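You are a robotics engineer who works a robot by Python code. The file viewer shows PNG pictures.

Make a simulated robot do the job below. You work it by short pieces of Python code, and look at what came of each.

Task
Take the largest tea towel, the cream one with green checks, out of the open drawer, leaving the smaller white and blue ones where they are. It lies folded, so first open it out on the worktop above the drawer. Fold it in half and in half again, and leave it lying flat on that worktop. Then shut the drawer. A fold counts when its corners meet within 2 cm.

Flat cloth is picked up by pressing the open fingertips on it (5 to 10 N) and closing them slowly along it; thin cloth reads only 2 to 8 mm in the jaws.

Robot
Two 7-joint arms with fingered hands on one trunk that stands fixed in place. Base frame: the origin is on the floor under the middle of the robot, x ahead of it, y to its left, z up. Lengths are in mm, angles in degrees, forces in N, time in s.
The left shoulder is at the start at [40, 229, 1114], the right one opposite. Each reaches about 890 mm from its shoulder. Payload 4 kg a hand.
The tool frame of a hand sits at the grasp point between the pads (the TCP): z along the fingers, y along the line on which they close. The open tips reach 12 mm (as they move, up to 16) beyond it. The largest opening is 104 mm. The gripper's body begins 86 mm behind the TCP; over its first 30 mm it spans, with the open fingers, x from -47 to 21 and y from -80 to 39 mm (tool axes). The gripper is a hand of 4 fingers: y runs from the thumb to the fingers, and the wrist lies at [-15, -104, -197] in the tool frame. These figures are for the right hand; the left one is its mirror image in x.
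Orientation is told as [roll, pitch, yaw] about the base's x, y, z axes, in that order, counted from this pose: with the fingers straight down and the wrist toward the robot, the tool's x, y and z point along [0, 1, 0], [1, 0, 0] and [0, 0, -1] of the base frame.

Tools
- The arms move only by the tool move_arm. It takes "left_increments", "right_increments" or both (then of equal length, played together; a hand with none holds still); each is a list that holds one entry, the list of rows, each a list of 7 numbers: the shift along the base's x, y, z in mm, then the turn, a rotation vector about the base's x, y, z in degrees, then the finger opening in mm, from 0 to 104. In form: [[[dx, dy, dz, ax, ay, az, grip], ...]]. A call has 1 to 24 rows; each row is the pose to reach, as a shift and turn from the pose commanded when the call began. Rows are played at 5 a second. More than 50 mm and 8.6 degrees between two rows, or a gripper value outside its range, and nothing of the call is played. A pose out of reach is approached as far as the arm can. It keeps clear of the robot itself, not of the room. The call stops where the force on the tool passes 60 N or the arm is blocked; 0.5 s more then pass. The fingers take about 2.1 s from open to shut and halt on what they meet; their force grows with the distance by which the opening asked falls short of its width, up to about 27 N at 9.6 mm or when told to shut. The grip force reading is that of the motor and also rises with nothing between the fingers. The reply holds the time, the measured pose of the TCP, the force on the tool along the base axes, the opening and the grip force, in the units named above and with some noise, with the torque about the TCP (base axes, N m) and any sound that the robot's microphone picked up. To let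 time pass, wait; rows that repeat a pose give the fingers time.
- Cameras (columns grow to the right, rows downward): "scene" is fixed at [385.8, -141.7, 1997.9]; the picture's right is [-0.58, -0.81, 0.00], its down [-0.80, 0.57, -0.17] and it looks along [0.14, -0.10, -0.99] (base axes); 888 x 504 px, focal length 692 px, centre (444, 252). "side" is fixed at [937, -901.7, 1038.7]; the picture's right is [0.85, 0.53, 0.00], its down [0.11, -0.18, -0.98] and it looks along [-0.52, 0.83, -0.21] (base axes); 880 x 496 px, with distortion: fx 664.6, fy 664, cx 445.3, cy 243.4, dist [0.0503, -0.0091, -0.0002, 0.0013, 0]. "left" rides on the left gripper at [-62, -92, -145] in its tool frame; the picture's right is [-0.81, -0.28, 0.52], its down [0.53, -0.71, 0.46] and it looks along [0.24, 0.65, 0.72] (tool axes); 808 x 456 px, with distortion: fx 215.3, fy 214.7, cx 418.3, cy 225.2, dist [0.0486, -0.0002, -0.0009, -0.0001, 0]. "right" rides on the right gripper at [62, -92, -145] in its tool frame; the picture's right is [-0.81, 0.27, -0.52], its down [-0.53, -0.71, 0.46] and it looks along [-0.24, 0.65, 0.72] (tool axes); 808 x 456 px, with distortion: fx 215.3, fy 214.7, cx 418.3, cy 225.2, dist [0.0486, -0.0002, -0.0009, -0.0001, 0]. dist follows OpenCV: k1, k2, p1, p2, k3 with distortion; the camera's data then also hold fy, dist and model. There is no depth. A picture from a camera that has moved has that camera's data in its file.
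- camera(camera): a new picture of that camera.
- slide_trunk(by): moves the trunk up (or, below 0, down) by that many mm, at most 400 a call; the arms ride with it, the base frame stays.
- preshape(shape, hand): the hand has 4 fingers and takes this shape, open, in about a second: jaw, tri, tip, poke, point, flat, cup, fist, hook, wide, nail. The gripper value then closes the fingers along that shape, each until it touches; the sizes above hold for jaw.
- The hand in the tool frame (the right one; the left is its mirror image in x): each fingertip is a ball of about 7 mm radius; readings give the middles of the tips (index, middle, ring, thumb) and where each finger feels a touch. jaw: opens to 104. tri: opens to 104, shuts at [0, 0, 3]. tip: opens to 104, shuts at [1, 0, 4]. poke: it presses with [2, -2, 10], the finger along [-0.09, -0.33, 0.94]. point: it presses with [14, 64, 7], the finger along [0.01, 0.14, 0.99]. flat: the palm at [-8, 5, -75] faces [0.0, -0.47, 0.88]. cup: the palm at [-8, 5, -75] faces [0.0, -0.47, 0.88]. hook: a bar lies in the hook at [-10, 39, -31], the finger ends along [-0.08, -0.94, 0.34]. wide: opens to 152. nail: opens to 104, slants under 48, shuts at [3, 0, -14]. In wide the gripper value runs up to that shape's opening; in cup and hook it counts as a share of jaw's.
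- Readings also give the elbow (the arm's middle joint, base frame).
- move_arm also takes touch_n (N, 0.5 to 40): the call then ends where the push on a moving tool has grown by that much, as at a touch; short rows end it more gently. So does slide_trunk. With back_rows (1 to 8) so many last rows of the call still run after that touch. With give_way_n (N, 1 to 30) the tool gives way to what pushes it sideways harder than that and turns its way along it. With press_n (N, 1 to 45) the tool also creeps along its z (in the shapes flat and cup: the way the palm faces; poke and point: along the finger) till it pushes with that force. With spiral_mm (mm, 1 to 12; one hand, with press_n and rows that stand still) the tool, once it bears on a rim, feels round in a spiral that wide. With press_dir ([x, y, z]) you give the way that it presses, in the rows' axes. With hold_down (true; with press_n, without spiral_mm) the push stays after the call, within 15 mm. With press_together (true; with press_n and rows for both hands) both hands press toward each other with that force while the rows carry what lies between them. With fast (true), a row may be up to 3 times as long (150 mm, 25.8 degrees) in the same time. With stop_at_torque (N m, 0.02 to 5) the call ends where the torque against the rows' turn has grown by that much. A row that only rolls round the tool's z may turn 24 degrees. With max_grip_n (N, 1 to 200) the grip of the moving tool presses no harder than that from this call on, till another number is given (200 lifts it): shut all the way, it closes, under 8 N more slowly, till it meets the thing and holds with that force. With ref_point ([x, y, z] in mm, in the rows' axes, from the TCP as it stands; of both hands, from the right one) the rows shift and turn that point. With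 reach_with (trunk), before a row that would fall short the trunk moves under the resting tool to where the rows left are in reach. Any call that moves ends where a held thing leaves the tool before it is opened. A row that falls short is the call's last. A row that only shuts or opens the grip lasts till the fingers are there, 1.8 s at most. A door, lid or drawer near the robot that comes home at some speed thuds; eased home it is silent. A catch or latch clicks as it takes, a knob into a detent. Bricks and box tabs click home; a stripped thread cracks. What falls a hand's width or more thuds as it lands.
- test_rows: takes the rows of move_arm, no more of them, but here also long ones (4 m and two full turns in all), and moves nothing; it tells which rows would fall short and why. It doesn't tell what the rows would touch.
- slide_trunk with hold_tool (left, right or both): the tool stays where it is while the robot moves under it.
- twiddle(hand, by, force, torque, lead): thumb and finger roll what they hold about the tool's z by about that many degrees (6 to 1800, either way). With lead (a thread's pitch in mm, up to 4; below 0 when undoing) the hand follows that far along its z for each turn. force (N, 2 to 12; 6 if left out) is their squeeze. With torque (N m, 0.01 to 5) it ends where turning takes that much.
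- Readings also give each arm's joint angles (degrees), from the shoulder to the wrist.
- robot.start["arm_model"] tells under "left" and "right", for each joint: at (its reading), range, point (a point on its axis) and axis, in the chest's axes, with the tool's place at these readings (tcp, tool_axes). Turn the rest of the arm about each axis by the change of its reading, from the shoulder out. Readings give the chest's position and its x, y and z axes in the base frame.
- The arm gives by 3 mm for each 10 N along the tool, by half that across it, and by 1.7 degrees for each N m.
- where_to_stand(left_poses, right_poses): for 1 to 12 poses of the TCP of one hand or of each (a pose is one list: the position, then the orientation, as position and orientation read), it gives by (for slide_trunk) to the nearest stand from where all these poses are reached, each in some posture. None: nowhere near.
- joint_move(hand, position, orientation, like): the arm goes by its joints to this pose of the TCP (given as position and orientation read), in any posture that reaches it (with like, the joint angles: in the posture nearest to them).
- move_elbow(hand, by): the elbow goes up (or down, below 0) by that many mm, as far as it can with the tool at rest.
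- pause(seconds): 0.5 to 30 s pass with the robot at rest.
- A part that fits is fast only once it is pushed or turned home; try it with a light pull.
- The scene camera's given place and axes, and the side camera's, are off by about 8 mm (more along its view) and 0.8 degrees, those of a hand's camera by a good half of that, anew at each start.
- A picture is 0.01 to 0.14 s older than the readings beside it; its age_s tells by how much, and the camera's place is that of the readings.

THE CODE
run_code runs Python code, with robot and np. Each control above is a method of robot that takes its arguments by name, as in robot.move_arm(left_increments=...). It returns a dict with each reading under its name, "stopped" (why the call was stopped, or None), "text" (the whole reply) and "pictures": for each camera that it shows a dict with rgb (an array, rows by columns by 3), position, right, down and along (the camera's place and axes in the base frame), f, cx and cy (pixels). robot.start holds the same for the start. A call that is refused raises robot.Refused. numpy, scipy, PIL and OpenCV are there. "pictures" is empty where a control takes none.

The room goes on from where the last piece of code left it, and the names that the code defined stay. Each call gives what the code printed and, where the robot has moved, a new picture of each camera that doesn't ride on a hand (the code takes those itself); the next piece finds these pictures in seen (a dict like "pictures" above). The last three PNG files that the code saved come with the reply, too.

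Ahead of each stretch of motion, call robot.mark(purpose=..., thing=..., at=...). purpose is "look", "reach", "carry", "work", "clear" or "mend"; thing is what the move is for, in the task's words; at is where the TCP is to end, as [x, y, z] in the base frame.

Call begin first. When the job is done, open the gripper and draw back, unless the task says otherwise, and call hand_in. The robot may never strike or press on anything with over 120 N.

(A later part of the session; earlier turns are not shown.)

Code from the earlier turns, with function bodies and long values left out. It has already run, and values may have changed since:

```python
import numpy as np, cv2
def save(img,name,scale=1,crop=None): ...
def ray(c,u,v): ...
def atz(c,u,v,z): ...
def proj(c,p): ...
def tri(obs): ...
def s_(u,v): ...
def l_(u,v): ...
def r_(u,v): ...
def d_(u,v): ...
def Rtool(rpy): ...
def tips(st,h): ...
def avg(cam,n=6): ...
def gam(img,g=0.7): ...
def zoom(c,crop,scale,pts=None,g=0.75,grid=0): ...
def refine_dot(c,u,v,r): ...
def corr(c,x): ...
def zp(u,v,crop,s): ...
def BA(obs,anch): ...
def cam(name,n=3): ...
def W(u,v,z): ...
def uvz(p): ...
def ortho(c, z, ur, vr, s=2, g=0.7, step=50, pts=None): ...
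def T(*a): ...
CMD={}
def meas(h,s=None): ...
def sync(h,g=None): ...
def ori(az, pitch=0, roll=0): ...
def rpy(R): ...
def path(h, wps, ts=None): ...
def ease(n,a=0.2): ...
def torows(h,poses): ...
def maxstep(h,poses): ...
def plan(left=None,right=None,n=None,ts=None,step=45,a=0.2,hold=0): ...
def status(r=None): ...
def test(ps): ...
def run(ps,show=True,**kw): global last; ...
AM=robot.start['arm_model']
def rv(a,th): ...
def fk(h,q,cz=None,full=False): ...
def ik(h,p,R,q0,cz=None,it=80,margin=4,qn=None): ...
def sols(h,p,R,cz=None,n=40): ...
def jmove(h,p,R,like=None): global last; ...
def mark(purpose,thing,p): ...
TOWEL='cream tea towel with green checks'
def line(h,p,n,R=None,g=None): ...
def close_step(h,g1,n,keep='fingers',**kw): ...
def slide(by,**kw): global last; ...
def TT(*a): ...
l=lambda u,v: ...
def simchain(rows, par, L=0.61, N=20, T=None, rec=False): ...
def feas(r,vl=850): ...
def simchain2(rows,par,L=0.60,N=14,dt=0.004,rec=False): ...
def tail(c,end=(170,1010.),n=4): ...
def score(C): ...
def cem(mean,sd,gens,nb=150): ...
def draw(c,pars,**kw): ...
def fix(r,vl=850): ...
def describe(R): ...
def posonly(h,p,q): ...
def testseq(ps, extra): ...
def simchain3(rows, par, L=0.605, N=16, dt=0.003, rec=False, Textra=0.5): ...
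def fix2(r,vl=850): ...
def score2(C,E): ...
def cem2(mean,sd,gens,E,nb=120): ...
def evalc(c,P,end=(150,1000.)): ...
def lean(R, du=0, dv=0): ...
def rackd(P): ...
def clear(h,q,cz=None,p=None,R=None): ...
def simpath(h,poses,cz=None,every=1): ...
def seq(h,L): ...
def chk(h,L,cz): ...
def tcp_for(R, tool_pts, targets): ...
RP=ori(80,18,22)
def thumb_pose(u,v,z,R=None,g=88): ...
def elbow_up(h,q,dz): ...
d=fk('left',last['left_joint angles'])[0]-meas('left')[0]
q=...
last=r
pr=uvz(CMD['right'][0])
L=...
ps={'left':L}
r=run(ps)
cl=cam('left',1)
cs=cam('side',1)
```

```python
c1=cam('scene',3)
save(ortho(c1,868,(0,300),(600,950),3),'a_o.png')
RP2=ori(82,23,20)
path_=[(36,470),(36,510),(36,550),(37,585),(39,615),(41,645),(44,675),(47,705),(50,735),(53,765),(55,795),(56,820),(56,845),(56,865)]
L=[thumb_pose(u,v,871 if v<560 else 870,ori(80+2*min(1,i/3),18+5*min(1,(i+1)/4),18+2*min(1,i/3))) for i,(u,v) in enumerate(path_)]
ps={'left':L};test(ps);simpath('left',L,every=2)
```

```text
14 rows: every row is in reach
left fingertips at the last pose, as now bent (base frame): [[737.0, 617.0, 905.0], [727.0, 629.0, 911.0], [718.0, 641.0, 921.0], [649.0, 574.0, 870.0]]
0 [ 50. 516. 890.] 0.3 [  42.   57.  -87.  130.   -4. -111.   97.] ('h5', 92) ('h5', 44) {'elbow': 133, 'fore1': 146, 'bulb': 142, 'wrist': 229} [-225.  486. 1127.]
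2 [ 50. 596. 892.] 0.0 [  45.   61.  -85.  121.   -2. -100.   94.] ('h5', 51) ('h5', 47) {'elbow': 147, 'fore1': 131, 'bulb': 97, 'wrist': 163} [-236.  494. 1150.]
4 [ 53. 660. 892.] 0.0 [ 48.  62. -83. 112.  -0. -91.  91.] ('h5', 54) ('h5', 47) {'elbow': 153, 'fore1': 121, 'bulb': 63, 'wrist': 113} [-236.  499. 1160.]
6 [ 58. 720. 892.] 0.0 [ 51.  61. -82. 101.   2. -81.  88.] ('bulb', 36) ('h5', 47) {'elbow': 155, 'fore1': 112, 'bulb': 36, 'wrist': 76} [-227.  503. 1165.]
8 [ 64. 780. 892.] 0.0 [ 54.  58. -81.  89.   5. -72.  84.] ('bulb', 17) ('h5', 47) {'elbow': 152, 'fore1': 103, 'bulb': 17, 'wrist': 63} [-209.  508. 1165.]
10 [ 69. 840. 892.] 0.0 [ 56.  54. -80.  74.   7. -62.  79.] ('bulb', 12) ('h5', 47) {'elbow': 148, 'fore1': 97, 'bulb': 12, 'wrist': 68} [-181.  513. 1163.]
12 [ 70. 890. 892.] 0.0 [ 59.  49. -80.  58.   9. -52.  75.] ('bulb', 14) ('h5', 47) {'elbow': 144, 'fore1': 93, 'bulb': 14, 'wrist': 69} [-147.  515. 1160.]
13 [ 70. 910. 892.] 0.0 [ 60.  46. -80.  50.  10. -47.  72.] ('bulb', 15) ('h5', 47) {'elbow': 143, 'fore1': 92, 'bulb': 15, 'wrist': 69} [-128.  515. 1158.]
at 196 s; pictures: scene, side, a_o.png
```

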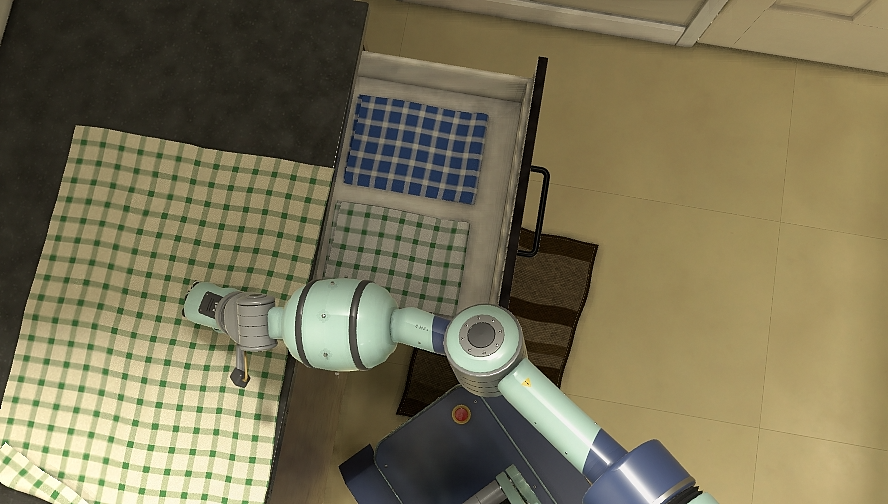

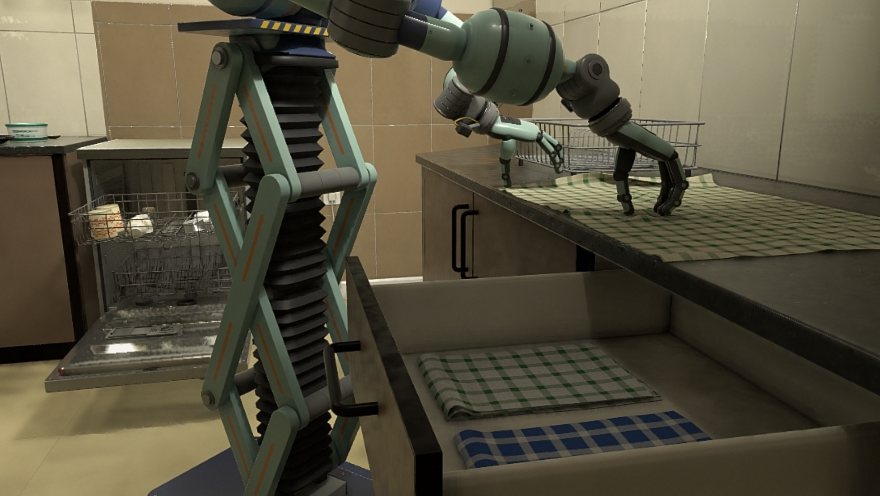

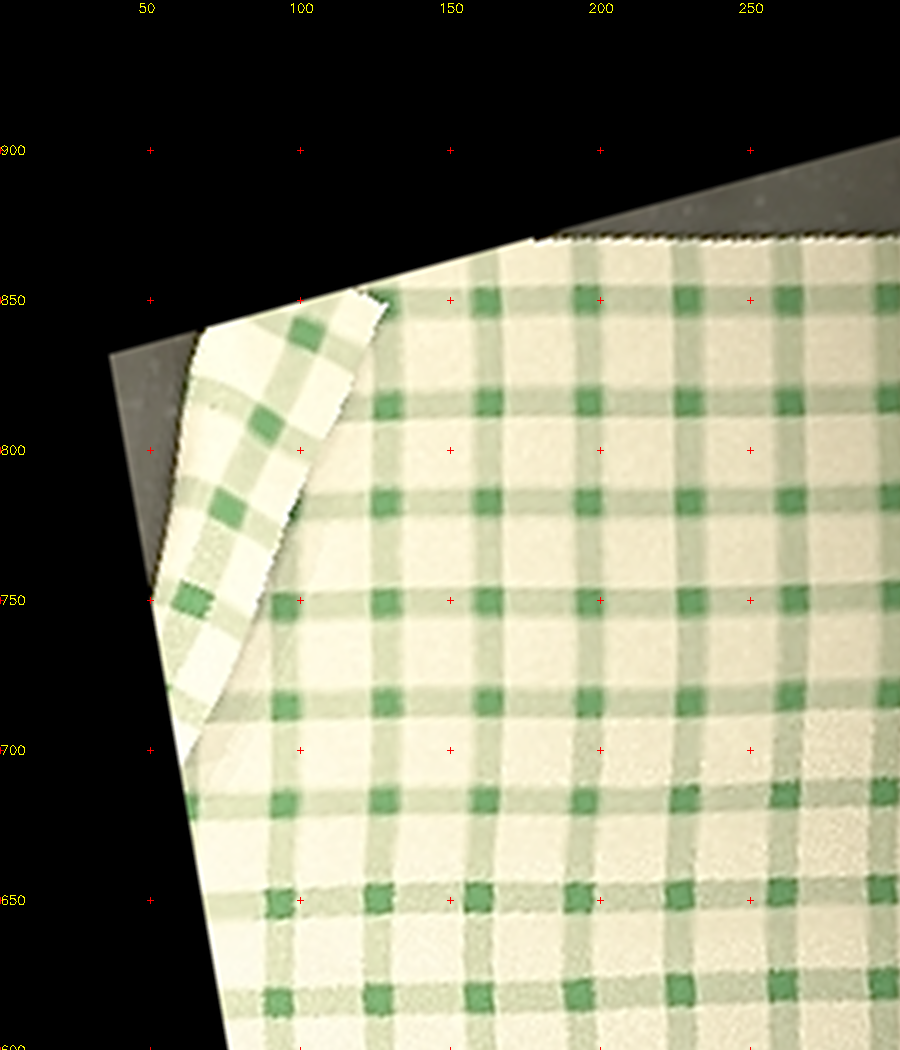

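```python
d=fk('left',last['left_joint angles'])[0]-meas('left')[0]
for az,pt,ro in [(80,16,24),(90,18,24),(95,18,26),(95,16,30),(100,18,26),(90,14,28)]:
    q=np.array(last['left_joint angles'],float);out=[]
    for i,v in enumerate([500,560,620,680,740,800,840]):
        f=min(1,i/3);R_=ori(80+(az-80)*f,18+(pt-18)*f,18+(ro-18)*f)
        p,R_,g=thumb_pose(38,v,871,R_);q,e=ik('left',p+d,R_,q);c=clear('left',q,None,p,R_);out.append((c[0],round(q[5])))
    print(az,pt,ro,out[2:],[uvz(p+R_@np.array(t)).round(0) for t in [(-6,52,4),(28,52,0),(35,66,-40)]])
```

```text
80 16 24 [(('h5', 54), -88), (('bulb', 35), -80), (('bulb', 23), -71), (('bulb', 22), -61), (('bulb', 23), -53)] [array([ 72., 936., 894.]), array([ 43., 940., 911.]), array([ 54., 940., 953.])]
90 18 24 [(('h5', 48), -94), (('bulb', 30), -88), (('bulb', 19), -79), (('bulb', 21), -69), (('bulb', 24), -60)] [array([ 56., 939., 897.]), array([ 27., 938., 914.]), array([ 38., 939., 956.])]
95 18 26 [(('h5', 45), -97), (('bulb', 29), -93), (('bulb', 21), -83), (('bulb', 25), -73), (('bulb', 31), -64)] [array([ 48., 940., 897.]), array([ 20., 937., 915.]), array([ 32., 939., 956.])]
95 16 30 [(('h5', 46), -98), (('bulb', 30), -95), (('bulb', 25), -85), (('bulb', 31), -74), (('bulb', 40), -64)] [array([ 48., 942., 892.]), array([ 21., 938., 912.]), array([ 36., 942., 953.])]
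100 18 26 [(('h5', 42), -99), (('bulb', 29), -96), (('bulb', 23), -87), (('bulb', 29), -76), (('h5', 36), -66)] [array([ 40., 941., 897.]), array([ 11., 935., 915.]), array([ 23., 938., 956.])]
90 14 28 [(('h5', 48), -95), (('bulb', 30), -90), (('bulb', 24), -81), (('bulb', 28), -70), (('bulb', 34), -61)] [array([ 55., 941., 890.]), array([ 26., 940., 909.]), array([ 40., 944., 950.])]
at 196 s; pictures: none, as the robot has not moved
```

```python
RP2=ori(90,18,23)
L=[thumb_pose(36,v,z,ori(80+10*f,18,18+5*f)) for v,z,f in [(460,872,.15),(492,873,.4),(528,873,.7),(560,872,.9),(578,871,1)]]
r=run({'left':L})
r=robot.move_elbow(hand='left',by=85);last=r;status()
L=[thumb_pose(u,v,870.2,RP2) for u,v in [(36,596),(36,620),(36,648),(37,678),(38,708),(39,738),(40,768),(40,795),(40,818),(40,835)]]
ps={'left':L};test(ps);simpath('left',L,every=2)
```

```text
t 197.2 chest z 1284.8
left uvz [ 43.1 625.6 889.3] rpy [23.9, -16.4, 37.9] F [-0.1 -0.1  0.5] w 86.7 gf 0.0 elbow [-216.7  497.5 1150.1] q [48.1, 58.0, -82.1, 112.6, 7.5, -103.4, 92.9]
right uvz [384.3 549.3 873.1] rpy [0.3, -2.0, 35.2] F [-0.3  0.6  2.4] w 32.2 gf 0.1 elbow [ 382.7  122.1 1149.9] q [66.6, -2.2, -86.4, 49.0, 52.1, -41.1, 26.6]
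t 198.9 chest z 1283.3
left uvz [ 43.  625.4 889.3] rpy [24.0, -16.6, 38.0] F [-0.3  0.3 -1.5] w 86.7 gf 0.0 elbow [-162.9  534.2 1230. ] q [80.8, 54.0, -123.2, 113.0, 23.1, -98.4, 112.4]
right uvz [384.2 549.1 872.9] rpy [0.3, -2.0, 35.2] F [-0.9 -0.7  1.9] w 32.6 gf 0.1 elbow [ 384.2  117.2 1149.3] q [66.7, -2.0, -86.4, 49.5, 52.0, -41.5, 26.8]
10 rows: every row is in reach
left fingertips at the last pose, as now bent (base frame): [[698.0, 622.0, 897.0], [687.0, 633.0, 903.0], [677.0, 642.0, 914.0], [617.0, 564.0, 871.0]]
0 [ 44. 644. 888.] 0.0 [  81.   54. -123.  110.   24.  -95.  110.] ('h5', 43) ('h5', 44) {'elbow': 206, 'fore1': 157, 'bulb': 79, 'wrist': 132} [-164.  533. 1234.]
2 [ 44. 696. 888.] 0.0 [  83.   55. -123.  101.   24.  -87.  105.] ('h5', 43) ('h5', 44) {'elbow': 210, 'fore1': 156, 'bulb': 63, 'wrist': 100} [-166.  534. 1239.]
4 [ 46. 756. 888.] 0.0 [  83.   53. -122.   89.   26.  -78.  100.] ('h5', 45) ('h5', 44) {'elbow': 211, 'fore1': 154, 'bulb': 52, 'wrist': 84} [-158.  535. 1240.]
6 [ 48. 816. 888.] 0.0 [  82.   50. -121.   75.   29.  -68.   94.] ('h5', 47) ('h5', 44) {'elbow': 205, 'fore1': 151, 'bulb': 51, 'wrist': 85} [-138.  535. 1234.]
8 [ 48. 866. 888.] 0.0 [  80.   46. -120.   60.   33.  -58.   88.] ('h5', 47) ('h5', 44) {'elbow': 195, 'fore1': 145, 'bulb': 51, 'wrist': 85} [-113.  533. 1223.]
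9 [ 48. 884. 888.] 0.0 [  79.   44. -120.   53.   35.  -55.   85.] ('h5', 47) ('h5', 44) {'elbow': 190, 'fore1': 142, 'bulb': 50, 'wrist': 85} [-102.  531. 1217.]
at 199 s; pictures: scene, side
```

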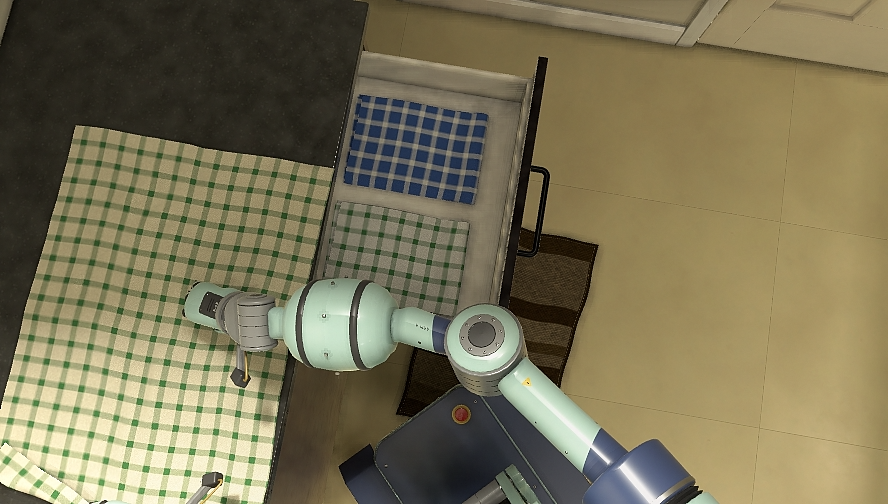

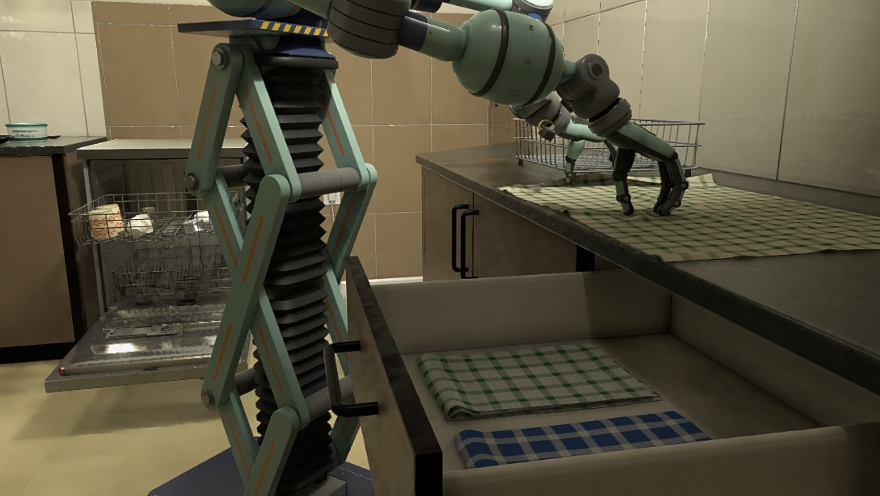

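```python
mark('work',TOWEL,uvz(L[-1][0]))
r=run(ps)
cl=cam('left',1);cs=cam('side',1)
save(np.hstack([cl['rgb'],ortho(cl,864,(-30,198),(700,928),2,step=20)]),'a_h.png');save(zoom(cs,(490,120,760,220),5),'a_s.png')
```

```text
t 201.4 chest z 1282.8
left uvz [ 47.4 884.6 888. ] rpy [24.0, -16.6, 37.8] F [-0.1  0.6 -0.7] w 86.7 gf 0.1 elbow [-107.3  527.5 1220.1] q [78.9, 44.3, -119.8, 54.5, 33.8, -55.1, 86.4]
right uvz [384.3 549.2 873.5] rpy [0.4, -2.0, 35.2] F [-0.4 -0.5  3.1] w 30.5 gf 0.0 elbow [ 385.6  119.1 1150.5] q [66.7, -2.1, -86.4, 49.4, 52.0, -41.4, 26.8]
at 201 s; pictures: scene, side, a_h.png, a_s.png
```

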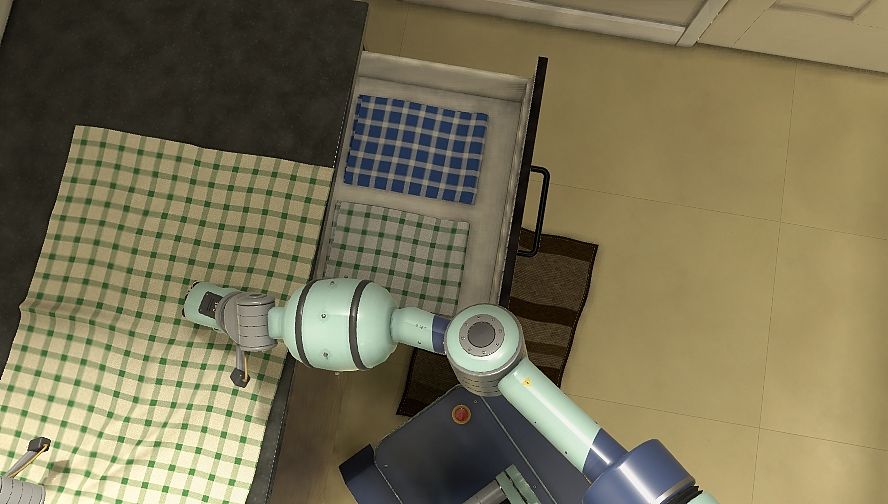

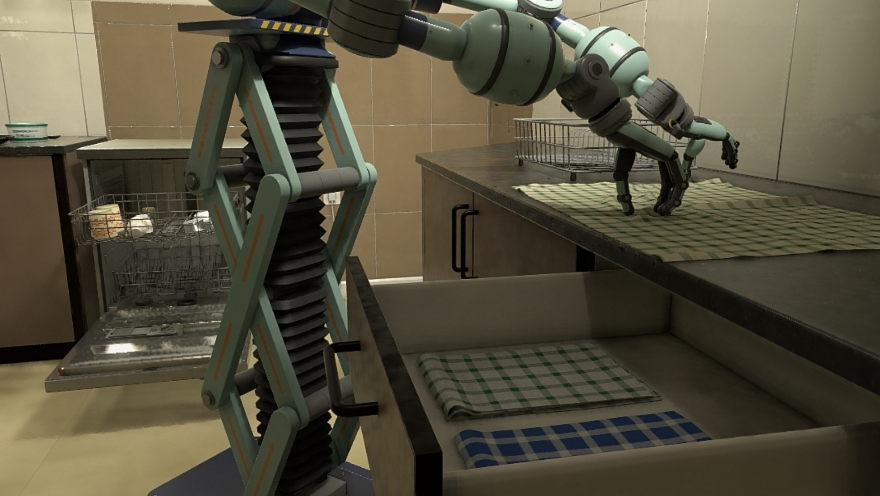

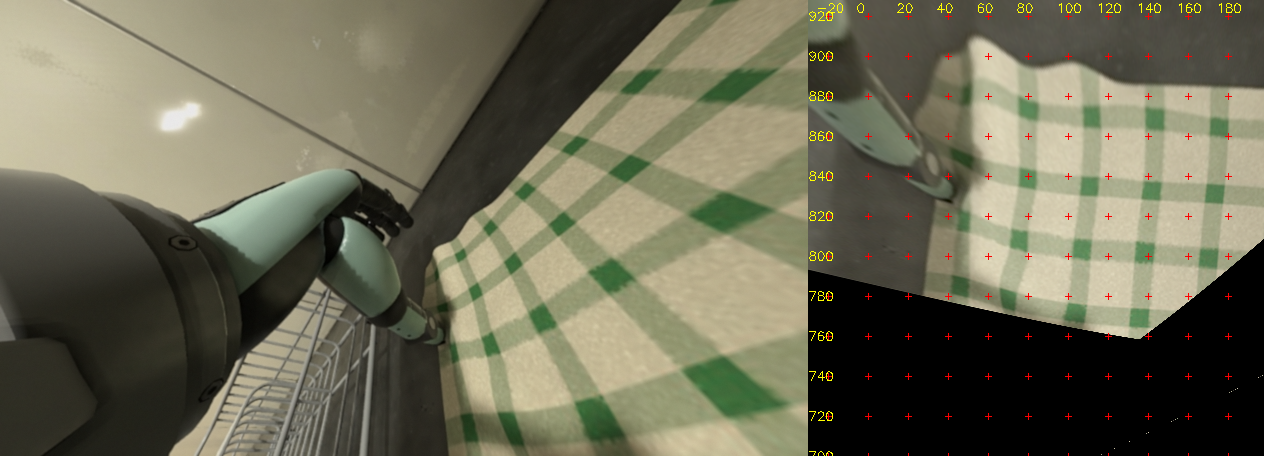

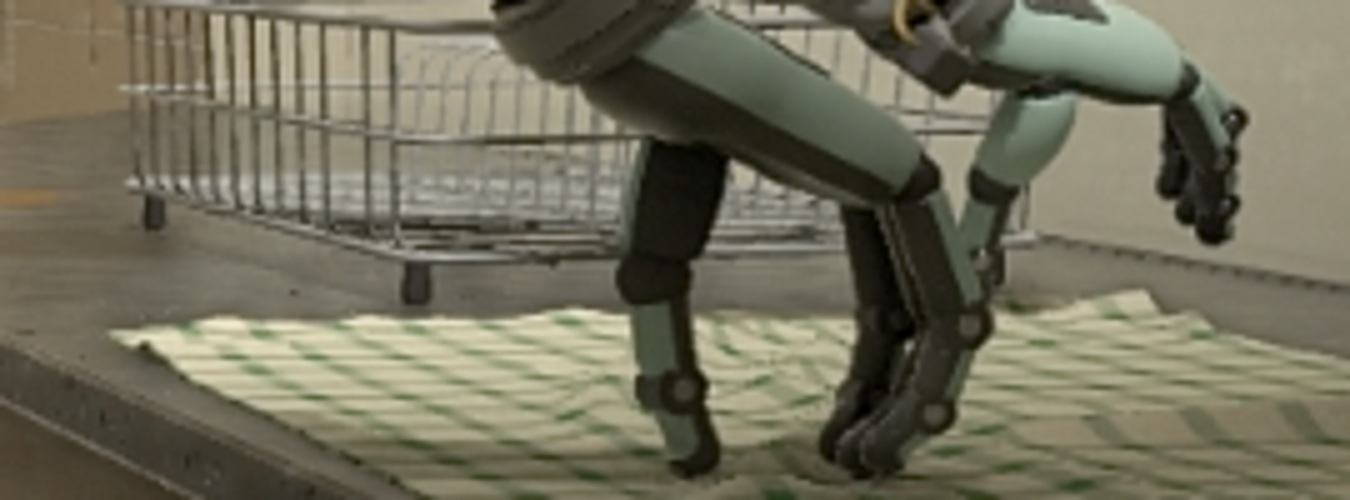

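```python
for h,p,R_ in [('left',(60,862,874),ori(135,2)),('left',(60,862,930),ori(135,2)),('left',(90,850,874),ori(135,2)),('right',(55,475,874),ori(45,2)),('right',(55,475,930),ori(45,2)),('right',(55,475,874),ori(55,2))]:
    rr=robot.test_rows(**{h+'_increments':[torows(h,[(W(*p),R_,34)])]});print(h,p,rr['text'].split(h+' fingertips')[0][:230])
chk('left',[((50,870,900),ori(105,12,15)),((60,862,930),ori(135,2)),((60,862,874),ori(135,2))],None)
chk('right',[((250,500,930),ori(65,2)),((55,475,930),ori(50,2)),((55,475,874),ori(50,2))],None)
```

```text
left (60, 862, 874) left hand would fall short: row 1 (row 1: the arm is stretched; short by 6.0 mm and 12.0 degrees; the last pose is in reach with the trunk moved by -50.0 mm; with reach_with the robot looks for a place from which the rows are in r
left (60, 862, 930) every row is in reach

left (90, 850, 874) left hand would fall short: row 1 (row 1: the arm is stretched; short by 14.0 mm and 14.0 degrees; the last pose is in reach with the trunk moved by -50.0 mm; with reach_with the robot looks for a place from which the rows are in 
right (55, 475, 874) right hand would fall short: row 1 (row 1: joint 2 at its end (1 is at the shoulder); short by 47.0 mm and 5.0 degrees; no clear posture reaches the last pose from here; it does with the tool turned by [11.0, 11.0, 0.0] degrees ab
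right (55, 475, 930) right hand would fall short: row 1 (row 1: joint 2 at its end (1 is at the shoulder); short by 45.0 mm and 5.0 degrees; no clear posture reaches the last pose from here; it does with the tool turned by [11.0, 11.0, 0.0] degrees ab
right (55, 475, 874) right hand would fall short: row 1 (row 1: joint 2 at its end (1 is at the shoulder); short by 23.0 mm and 2.0 degrees; no clear posture reaches the last pose from here; it does with the tool turned by [9.0, 12.0, 0.0] degrees abo
left (50, 870, 900) 0.2 [  80.   42. -114.   49.   48.  -64.   87.] ('h5', 45) ('h5', 50) {'elbow': 195, 'fore1': 155, 'bulb': 78, 'wrist': 118} [ -89.  529. 1221.]
left (60, 862, 930) 0.0 [  80.   38. -105.   38.   61.  -75.  101.] ('h4', 42) ('h5', 69) {'elbow': 201, 'fore1': 176, 'bulb': 118, 'wrist': 160} [ -65.  526. 1227.]
left (60, 862, 874) 0.2 [  73.   31. -104.   22.   63.  -67.   97.] ('h2', 31) ('h5', 13) {'elbow': 171, 'fore1': 135, 'bulb': 81, 'wrist': 128} [ -28.  507. 1186.]
right (250, 500, 930) 0.0 [ 66.  -2. -88.  81.  30. -73.  69.] ('cam', 243) ('h5', 69) {'elbow': 606, 'fore1': 522, 'bulb': 384, 'wrist': 307} [ 383.  120. 1147.]
right (55, 475, 930) 64.4 [  58.  -19.  -92.   82.   20. -100.   95.] ('h3', 135) ('h5', 69) {'elbow': 511, 'fore1': 423, 'bulb': 271, 'wrist': 212} [ 281.  154. 1112.]
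right (55, 475, 874) 63.6 [ 55. -19. -99.  77.  20. -91.  98.] ('h3', 131) ('h5', 13) {'elbow': 510, 'fore1': 421, 'bulb': 263, 'wrist': 190} [ 274.  147. 1098.]
at 201 s; pictures: scene, side
```

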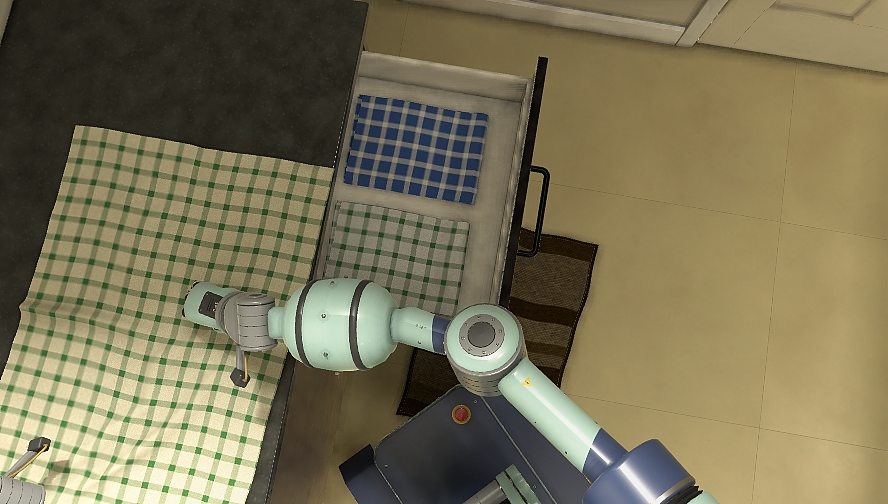

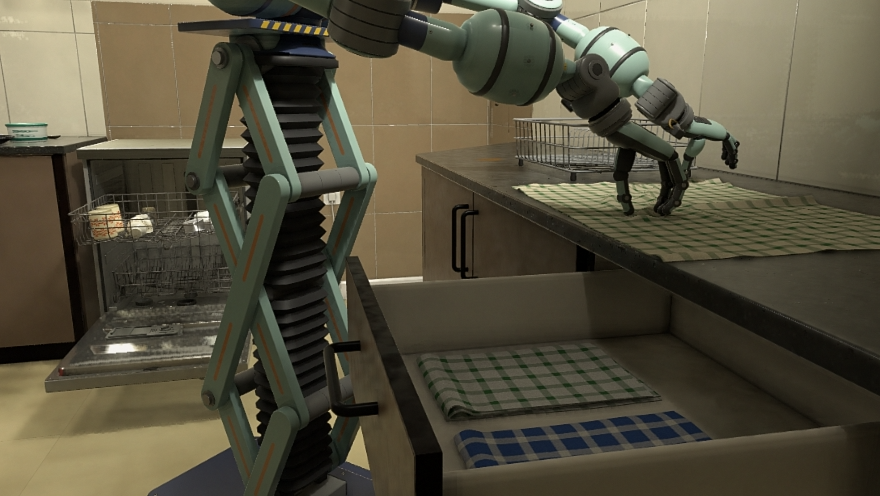

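```python
def chk2(h,wps,cz,n=30,show=5):
    ps=plan(**{h:wps},n=n)[h];q=np.array(last[h+'_joint angles'],float);d=fk(h,q)[0]-meas(h)[0];rg=np.array(AM[h]['range'])
    for i,(p,R_,g) in enumerate(ps):
        q,e=ik(h,p+d,R_,q,cz)
        if i%show==0 or i==n-1 or e>2: print(i,uvz(p).round(0),round(e,1),q.round(0),'lim',round(np.minimum(q-rg[:,0],rg[:,1]-q).min()),clear(h,q,cz,p,R_)[0],uvz(fk(h,q,cz,True)[2][3]).round(0))
RR0=ori(178,2)
chk2('right',[((220,500,935),ori(130,2),34),((58,470,930),RR0,34),((58,470,874),RR0,34),((75,470,1180),lean(ori(165),-10,25),0),((75,460,1500),lean(ori(155),-15,55),0),((390,450,1170),lean(ori(145),0,40),0),((95,450,874),RR0,0)],1240,n=60,show=4)
chk2('left',[((60,862,930),ori(125,2),34),((60,862,874),ori(125,2),34),((75,862,1180),ori(105,20),0),((75,855,1500),ori(85,45),0),((390,848,1170),ori(55,62),0),((240,850,1020),ori(85,30),0),((90,850,874),ori(125,2),0)],1240,n=60,show=4)
```

```text
0 [378. 546. 876.] 0.1 [ 70.   1. -85.  57.  55. -47.  26.] lim 24 ('cam', 346) [ 404.  114. 1126.]
4 [337. 532. 899.] 0.0 [ 72.   3. -85.  65.  62. -48.  16.] lim 26 ('cam', 344) [ 417.  106. 1134.]
8 [272. 513. 927.] 0.0 [ 73.   3. -84.  72.  74. -50.  -2.] lim 26 ('h3', 280) [ 419.  108. 1142.]
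12 [177. 491. 935.] 0.0 [ 72.  -3. -82.  71.  87. -57. -28.] lim 20 ('h3', 204) [ 387.  132. 1137.]
16 [ 67. 472. 932.] 0.0 [ 70. -18. -82.  60.  97. -67. -55.] lim 5 ('h2', 116) [ 311.  174. 1135.]
17 [ 58. 470. 930.] 5.5 [ 75. -19. -90.  58. 110. -65. -63.] lim 4 ('h2', 111) [ 308.  182. 1159.]
18 [ 58. 470. 892.] 16.7 [ 66. -19. -84.  55.  98. -68. -65.] lim 4 ('h2', 106) [ 298.  171. 1116.]
19 [ 58. 470. 877.] 6.0 [ 68. -19. -90.  55. 105. -63. -68.] lim 4 ('h2', 109) [ 300.  173. 1122.]
20 [ 60. 470. 897.] 0.0 [ 69. -17. -89.  59. 104. -60. -66.] lim 6 ('h2', 115) [ 313.  170. 1127.]
24 [  72.  470. 1088.] 0.0 [ 84.  -5. -79.  84. 102. -53. -46.] lim 18 ('h5', 185) [ 388.  149. 1208.]
28 [  75.  469. 1287.] 0.0 [ 97.  -2. -66.  89. 101. -50. -35.] lim 21 ('h5', 357) [ 404.  133. 1296.]
32 [  75.  462. 1477.] 0.0 [111.  -3. -55.  80. 101. -47. -32.] lim 20 ('h5', 545) [ 385.  118. 1378.]
36 [ 116.  457. 1470.] 0.0 [109.   3. -56.  87.  97. -45. -27.] lim 26 ('h5', 551) [ 416.   96. 1368.]
40 [ 275.  452. 1337.] 0.0 [ 92.  19. -57.  94. 102. -49. -43.] lim 42 ('h5', 509) [ 491.   36. 1269.]
44 [ 388.  450. 1185.] 0.0 [ 78.  28. -60.  91. 103. -51. -59.] lim 51 ('h5', 501) [ 511.  -11. 1188.]
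48 [ 353.  450. 1066.] 0.0 [ 74.  21. -67.  82. 106. -61. -69.] lim 44 ('h5', 418) [ 488.   25. 1162.]
52 [254. 450. 970.] 0.0 [ 72.   9. -76.  76. 104. -65. -69.] lim 32 ('h4', 297) [ 441.   84. 1139.]
56 [151. 450. 904.] 0.0 [ 69.  -6. -83.  66. 102. -67. -68.] lim 17 ('h2', 191) [ 370.  137. 1120.]
59 [ 95. 450. 874.] 0.0 [ 66. -15. -86.  57. 102. -69. -69.] lim 8 ('h2', 144) [ 318.  162. 1112.]
0 [ 48. 882. 893.] 0.1 [  85.   48. -119.   61.   37.  -60.   83.] lim 28 ('h5', 47) [-122.  535. 1204.]
4 [ 53. 874. 914.] 0.2 [  87.   48. -116.   61.   43.  -66.   85.] lim 31 ('h5', 49) [-122.  536. 1214.]
8 [ 58. 865. 928.] 0.0 [  87.   47. -111.   58.   52.  -72.   91.] lim 36 ('h4', 47) [-116.  536. 1218.]
12 [ 60. 862. 875.] 0.1 [  80.   43. -107.   46.   59.  -69.   98.] lim 40 ('h2', 31) [ -92.  531. 1187.]
16 [ 67. 862. 982.] 0.0 [  93.   52. -110.   67.   49.  -75.   98.] lim 37 ('h5', 60) [-143.  537. 1243.]
20 [  75.  862. 1174.] 0.0 [ 111.   56. -108.   76.   46.  -83.   82.] lim 32 ('h5', 205) [-174.  527. 1312.]
24 [  75.  860. 1364.] 0.0 [ 126.   54. -104.   74.   43.  -81.   65.] lim 34 ('elbow', 340) [-183.  509. 1367.]
28 [  75.  855. 1498.] 0.0 [ 134.   51. -101.   67.   43.  -70.   51.] lim 36 ('elbow', 378) [-182.  493. 1402.]
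32 [ 139.  852. 1450.] 0.0 [ 128.   55. -101.   77.   36.  -60.   61.] lim 42 ('elbow', 345) [-191.  506. 1371.]
36 [ 290.  850. 1317.] 0.0 [ 109.   46. -103.   75.   13.  -50.   88.] lim 44 ('bulb', 290) [-113.  528. 1321.]
40 [ 388.  848. 1182.] 0.0 [  91.   34. -101.   59.  -19.  -39.  115.] lim 46 ('bulb', 204) [ -37.  524. 1238.]
44 [ 327.  849. 1088.] 0.0 [  89.   37. -103.   66.    5.  -53.  102.] lim 44 ('bulb', 177) [ -53.  528. 1227.]
48 [ 222.  850. 1002.] 0.0 [  86.   42. -102.   68.   25.  -66.   96.] lim 45 ('bulb', 140) [ -84.  533. 1216.]
52 [154. 850. 936.] 0.0 [ 81.  43. -98.  61.  37. -72.  99.] lim 43 ('bulb', 107) [ -89.  532. 1194.]
56 [110. 850. 893.] 0.0 [ 77.  42. -96.  52.  46. -74.  99.] lim 41 ('bulb', 81) [ -84.  528. 1177.]
59 [ 90. 850. 874.] 0.2 [ 76.  40. -94.  45.  51. -74.  97.] lim 41 ('h2', 61) [ -78.  526. 1168.]
at 201 s; pictures: none, as the robot has not moved
```

```python
L0=[thumb_pose(38,834,868.8,RP2),thumb_pose(31,830,868.6,RP2),thumb_pose(25,826,869,RP2)]
r=run({'left':L0},show=False)
mark('reach',TOWEL,(60,862,874))
ps=plan(left=[((45,872,925),ori(100,12,16),60),((62,860,965),ori(125,2),34)],right=[((360,542,915),ori(80,2),34),((200,500,960),ori(80,2,3),34),((62,468,965),ori(80,2,5),34)],n=10)
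test(ps)
r=run(ps)
r=slide(-40)
cl=cam('left',1);cr=cam('right',1)
save(np.vstack([cl['rgb'],cr['rgb']]),'a_h.png')
```

```text
10 rows: every row is in reach
left fingertips at the last pose, as now bent (base frame): [[665.0, 616.0, 963.0], [648.0, 619.0, 963.0], [631.0, 622.0, 967.0], [641.0, 515.0, 960.0]]
right fingertips at the last pose, as now bent (base frame): [[390.0, 307.0, 963.0], [400.0, 293.0, 962.0], [410.0, 279.0, 964.0], [355.0, 275.0, 962.0]]
t 205.1 chest z 1282.6
left uvz [ 61.8 860.6 964.4] rpy [0.1, -2.2, 80.2] F [ 0.1 -0.5  0.1] w 32.9 gf 0.1 elbow [-115.2  533.3 1255.1] q [85.4, 46.8, -105.8, 53.6, 57.9, -73.7, 98.7]
right uvz [ 61.5 468.8 964.6] rpy [4.7, -2.0, 34.8] F [ 0.1 -0.1 -0.9] w 33.1 gf 0.0 elbow [ 317.4  153.3 1144.8] q [64.7, -14.6, -91.1, 90.3, 29.4, -78.0, 72.8]
t 206.3 chest z 1244.9
left uvz [ 61.8 859.6 925.8] rpy [-0.1, -2.2, 80.1] F [0.5 0.4 0.3] w 33.3 gf 0.1 elbow [-110.4  531.6 1218.6] q [85.8, 46.5, -106.9, 53.3, 58.6, -73.2, 98.8]
right uvz [ 61.8 468.8 926.1] rpy [4.7, -2.2, 34.7] F [-0.4 -0.5  0.1] w 33.1 gf 0.1 elbow [ 318.9  153.7 1102.5] q [64.5, -14.6, -91.0, 90.3, 29.3, -77.9, 72.6]
at 206 s; pictures: scene, side, a_h.png
```

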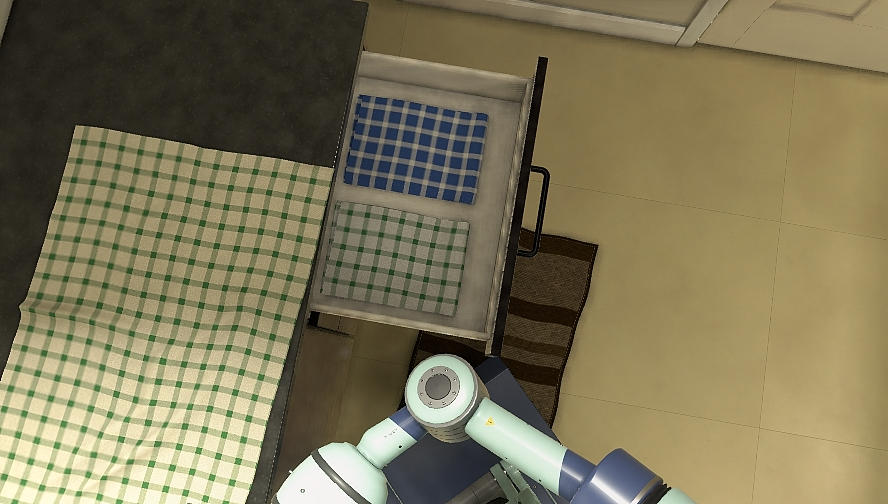

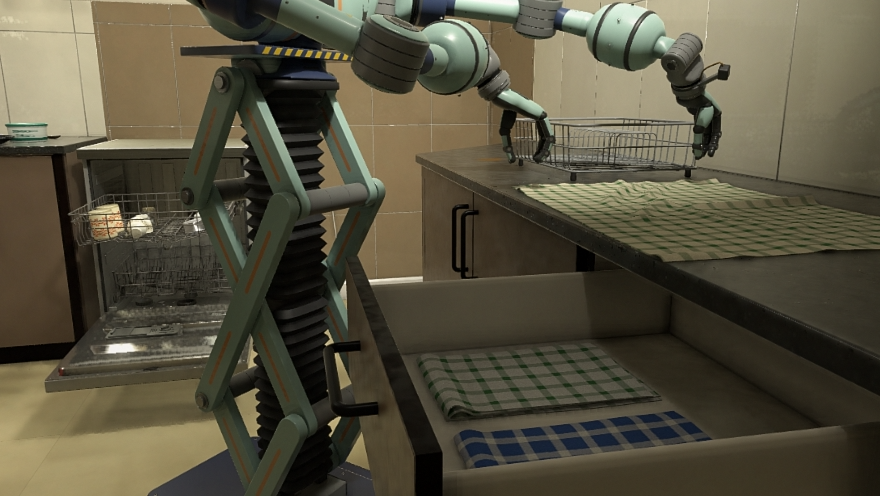

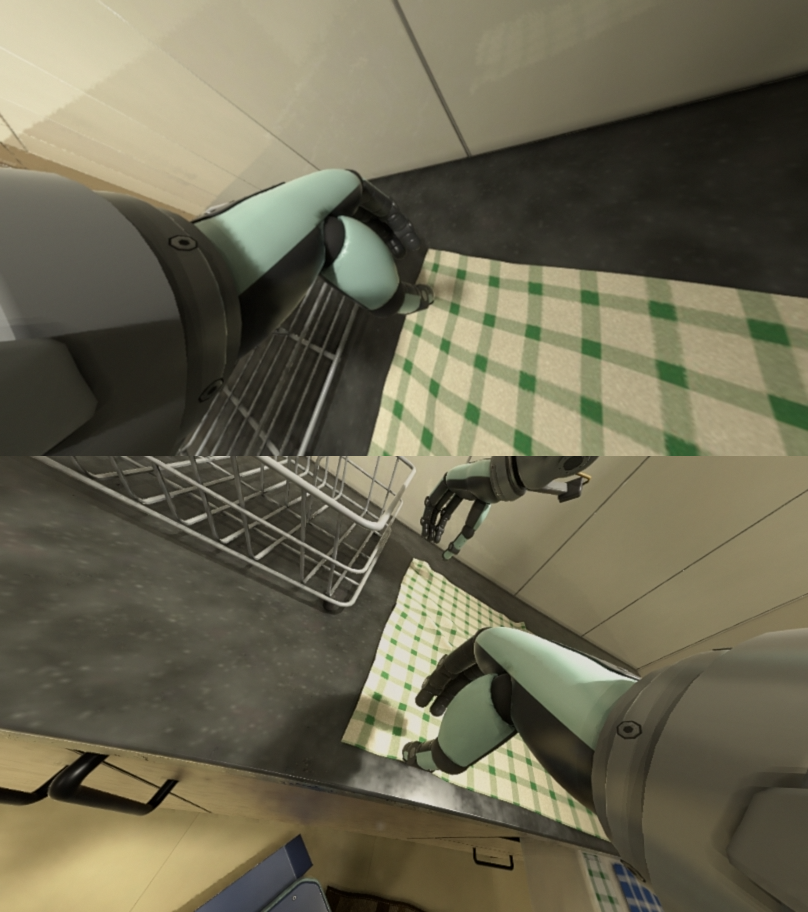

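```python
cl=cam('left',6);cr=cam('right',6);c1=cam('scene',4)
save(np.hstack([ortho(cr,862.5,(-20,160),(400,580),4,step=20),ortho(cl,862.5,(-20,160),(760,940),4,step=20)]),'a_h.png')
save(ortho(c1,862,(50,800),(300,950),1.3),'a_o.png')
for az in (60,65,70,75):
    rr=robot.test_rows(right_increments=[torows('right',[(W(45,478,874),ori(az,2,6),34)])]);print(az,rr['text'].split('right fingertips')[0][:130])
```

```text
60 every row is in reach

65 every row is in reach

70 every row is in reach

75 every row is in reach
at 206 s; pictures: scene, side, a_h.png, a_o.png
```

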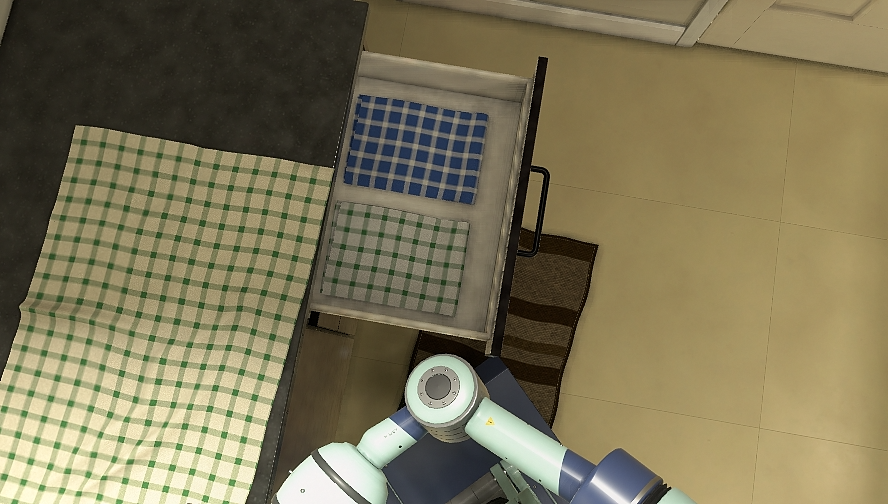

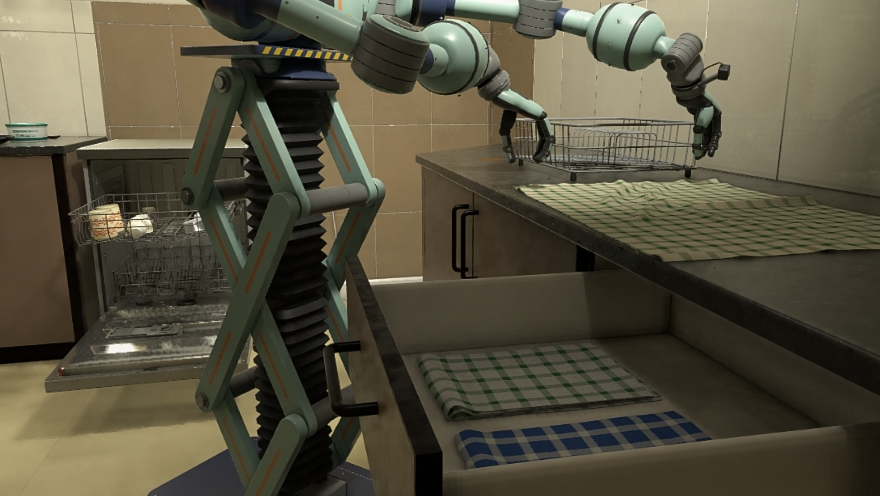

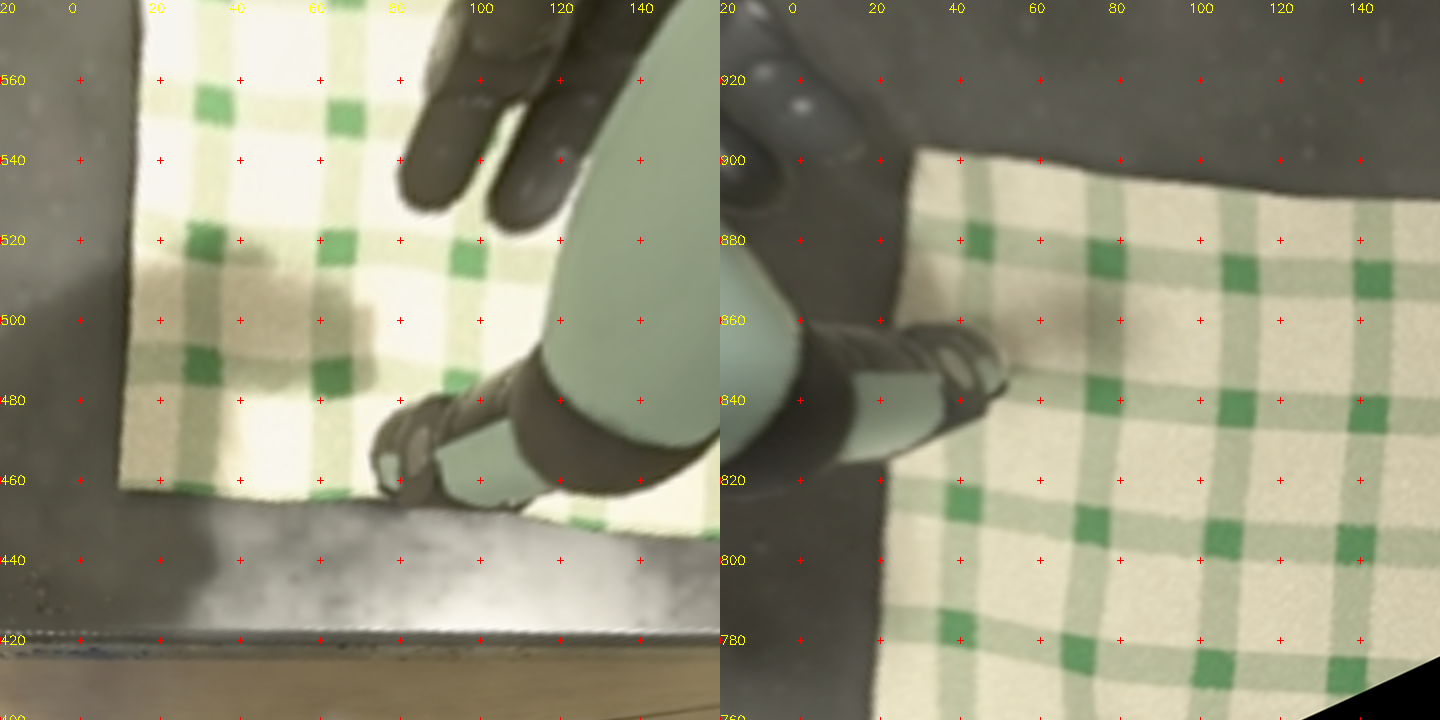

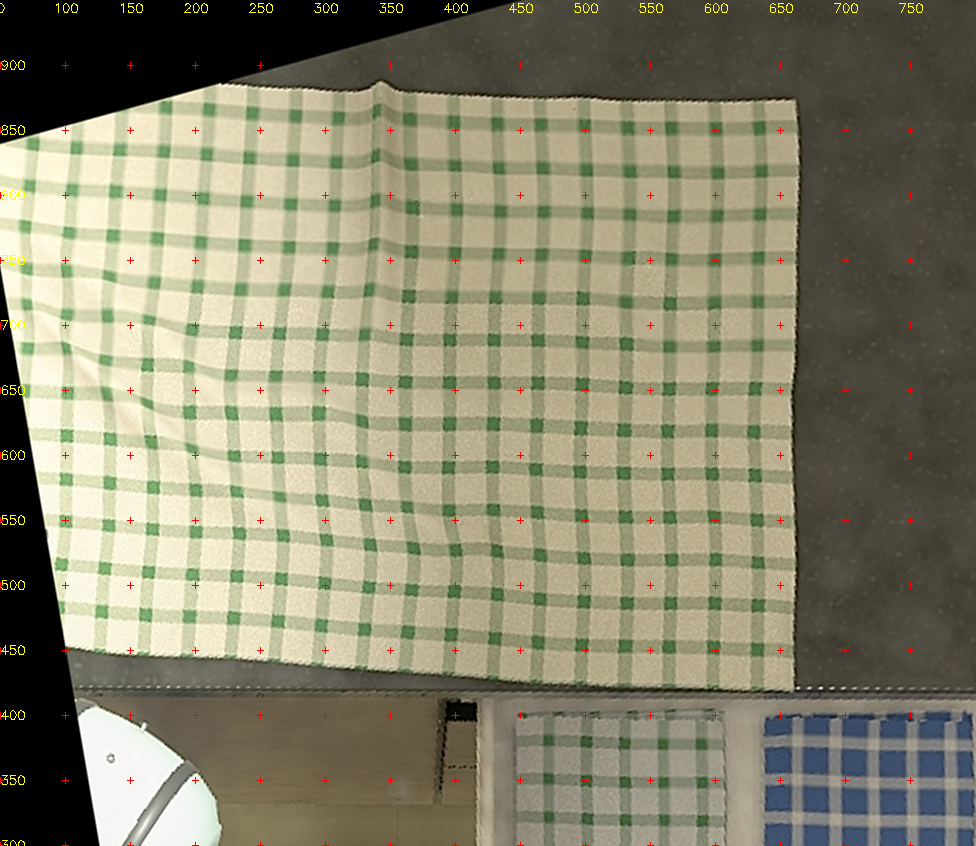

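```python
RLp=ori(125,2)
for az in (60,64,68,72):
    RRp=ori(az,2,5);pr=np.array([20.5,467.5])+24.5*np.array([np.cos(np.radians(az)),np.sin(np.radians(az))])
    rr=robot.test_rows(right_increments=[torows('right',[(W(*pr,900),RRp,34),(W(*pr,872),RRp,34)])]);print(az,rr['text'].split('right fingertips')[0][:130])
    if 'every row' in rr['text']: break
print(pr)
ps=plan(left=[((57,866,900),RLp,34),((56,867.5,884),RLp,34)],right=[((pr[0]+6,pr[1]-4,903),ori(az+4,2,5),34),((*pr,884),RRp,34)],n=4)
r=run(ps)
print([uvz(t).round(1) for t in tips(last,'left')]);print([uvz(t).round(1) for t in tips(last,'right')])
ps=plan(left=[((56,867.5,869),None,34)],right=[((*pr,869),None,34)],n=3,a=0.01)
r=run(ps,touch_n=2.5)
cl=cam('left',1);cr=cam('right',1)
save(np.hstack([ortho(cr,862.5,(-20,160),(400,580),4,step=20),ortho(cl,862.5,(-20,160),(760,940),4,step=20)]),'a_h.png')
print([uvz(t).round(1) for t in tips(last,'left')]);print([uvz(t).round(1) for t in tips(last,'right')])
```

```text
60 right hand would fall short: row 1, 2 (row 1: joint 2 at its end (1 is at the shoulder); short by 11.0 mm and 5.0 degrees; no clea
64 right hand would fall short: row 1, 2 (row 1: joint 2 at its end (1 is at the shoulder); short by 8.0 mm and 3.0 degrees; no clear
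68 right hand would fall short: row 1, 2 (row 1: joint 2 at its end (1 is at the shoulder); short by 6.0 mm and 2.0 degrees; no clear
72 right hand would fall short: row 2 (row 2: the arm would meet the robot's body; short by 18.0 mm and 0.0 degrees; the last pose is
[ 28.07091636 490.80088465]
t 208.0 chest z 1244.7
left uvz [ 55.6 867.7 884.2] rpy [0.0, -2.0, 80.1] F [ 0.1 -0.1 -0.1] w 33.3 gf 0.0 elbow [-100.8  530.  1188.4] q [80.4, 43.5, -105.7, 45.6, 58.7, -68.1, 97.5]
right uvz [ 27.8 489.9 886.4] rpy [4.9, -2.0, 27.7] F [-0.8 -0.4  0.6] w 33.1 gf 0.1 elbow [ 260.1  164.1 1083.7] q [59.1, -23.0, -94.0, 77.4, 23.1, -77.3, 78.4]
[array([ 47. , 891.3, 880.6]), array([ 33.3, 880.3, 880.3]), array([ 19.3, 872.7, 884.8]), array([ 69. , 847.4, 880.6])]
[array([ 29.4, 514.9, 883.7]), array([ 45.8, 509.1, 882.8]), array([ 61.2, 504.8, 884.2]), array([ 20.3, 465.7, 882.6])]

STOPPED stopped in row 3 (left hand): the force on the tool changed by as much as was asked; the commanded pose now lies on the row's line, as far along as the tool got
t 209.3 chest z 1245.3
left uvz [ 56.3 866.6 873.4] rpy [0.0, -1.9, 80.2] F [ 1.3  0.2 -0.4] w 34.1 gf 0.0 elbow [ -92.5  529.4 1186.1] q [79.0, 42.5, -105.2, 43.8, 58.7, -67.0, 97.4]
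right uvz [ 28.  491.6 876.1] rpy [4.9, -2.0, 27.7] F [-0.1  0.4  0.6] w 33.1 gf 0.1 elbow [ 254.8  157.7 1071.1] q [55.8, -22.8, -92.9, 76.2, 20.0, -76.8, 76.4]
[array([ 47.6, 890.2, 869.8]), array([ 34. , 879.2, 869.5]), array([ 20. , 871.5, 873.9]), array([ 69.7, 846.3, 869.8])]
[array([ 29.6, 516.6, 873.4]), array([ 46. , 510.8, 872.5]), array([ 61.4, 506.6, 873.9]), array([ 20.6, 467.5, 872.3])]
at 209 s; pictures: scene, side, a_h.png
```

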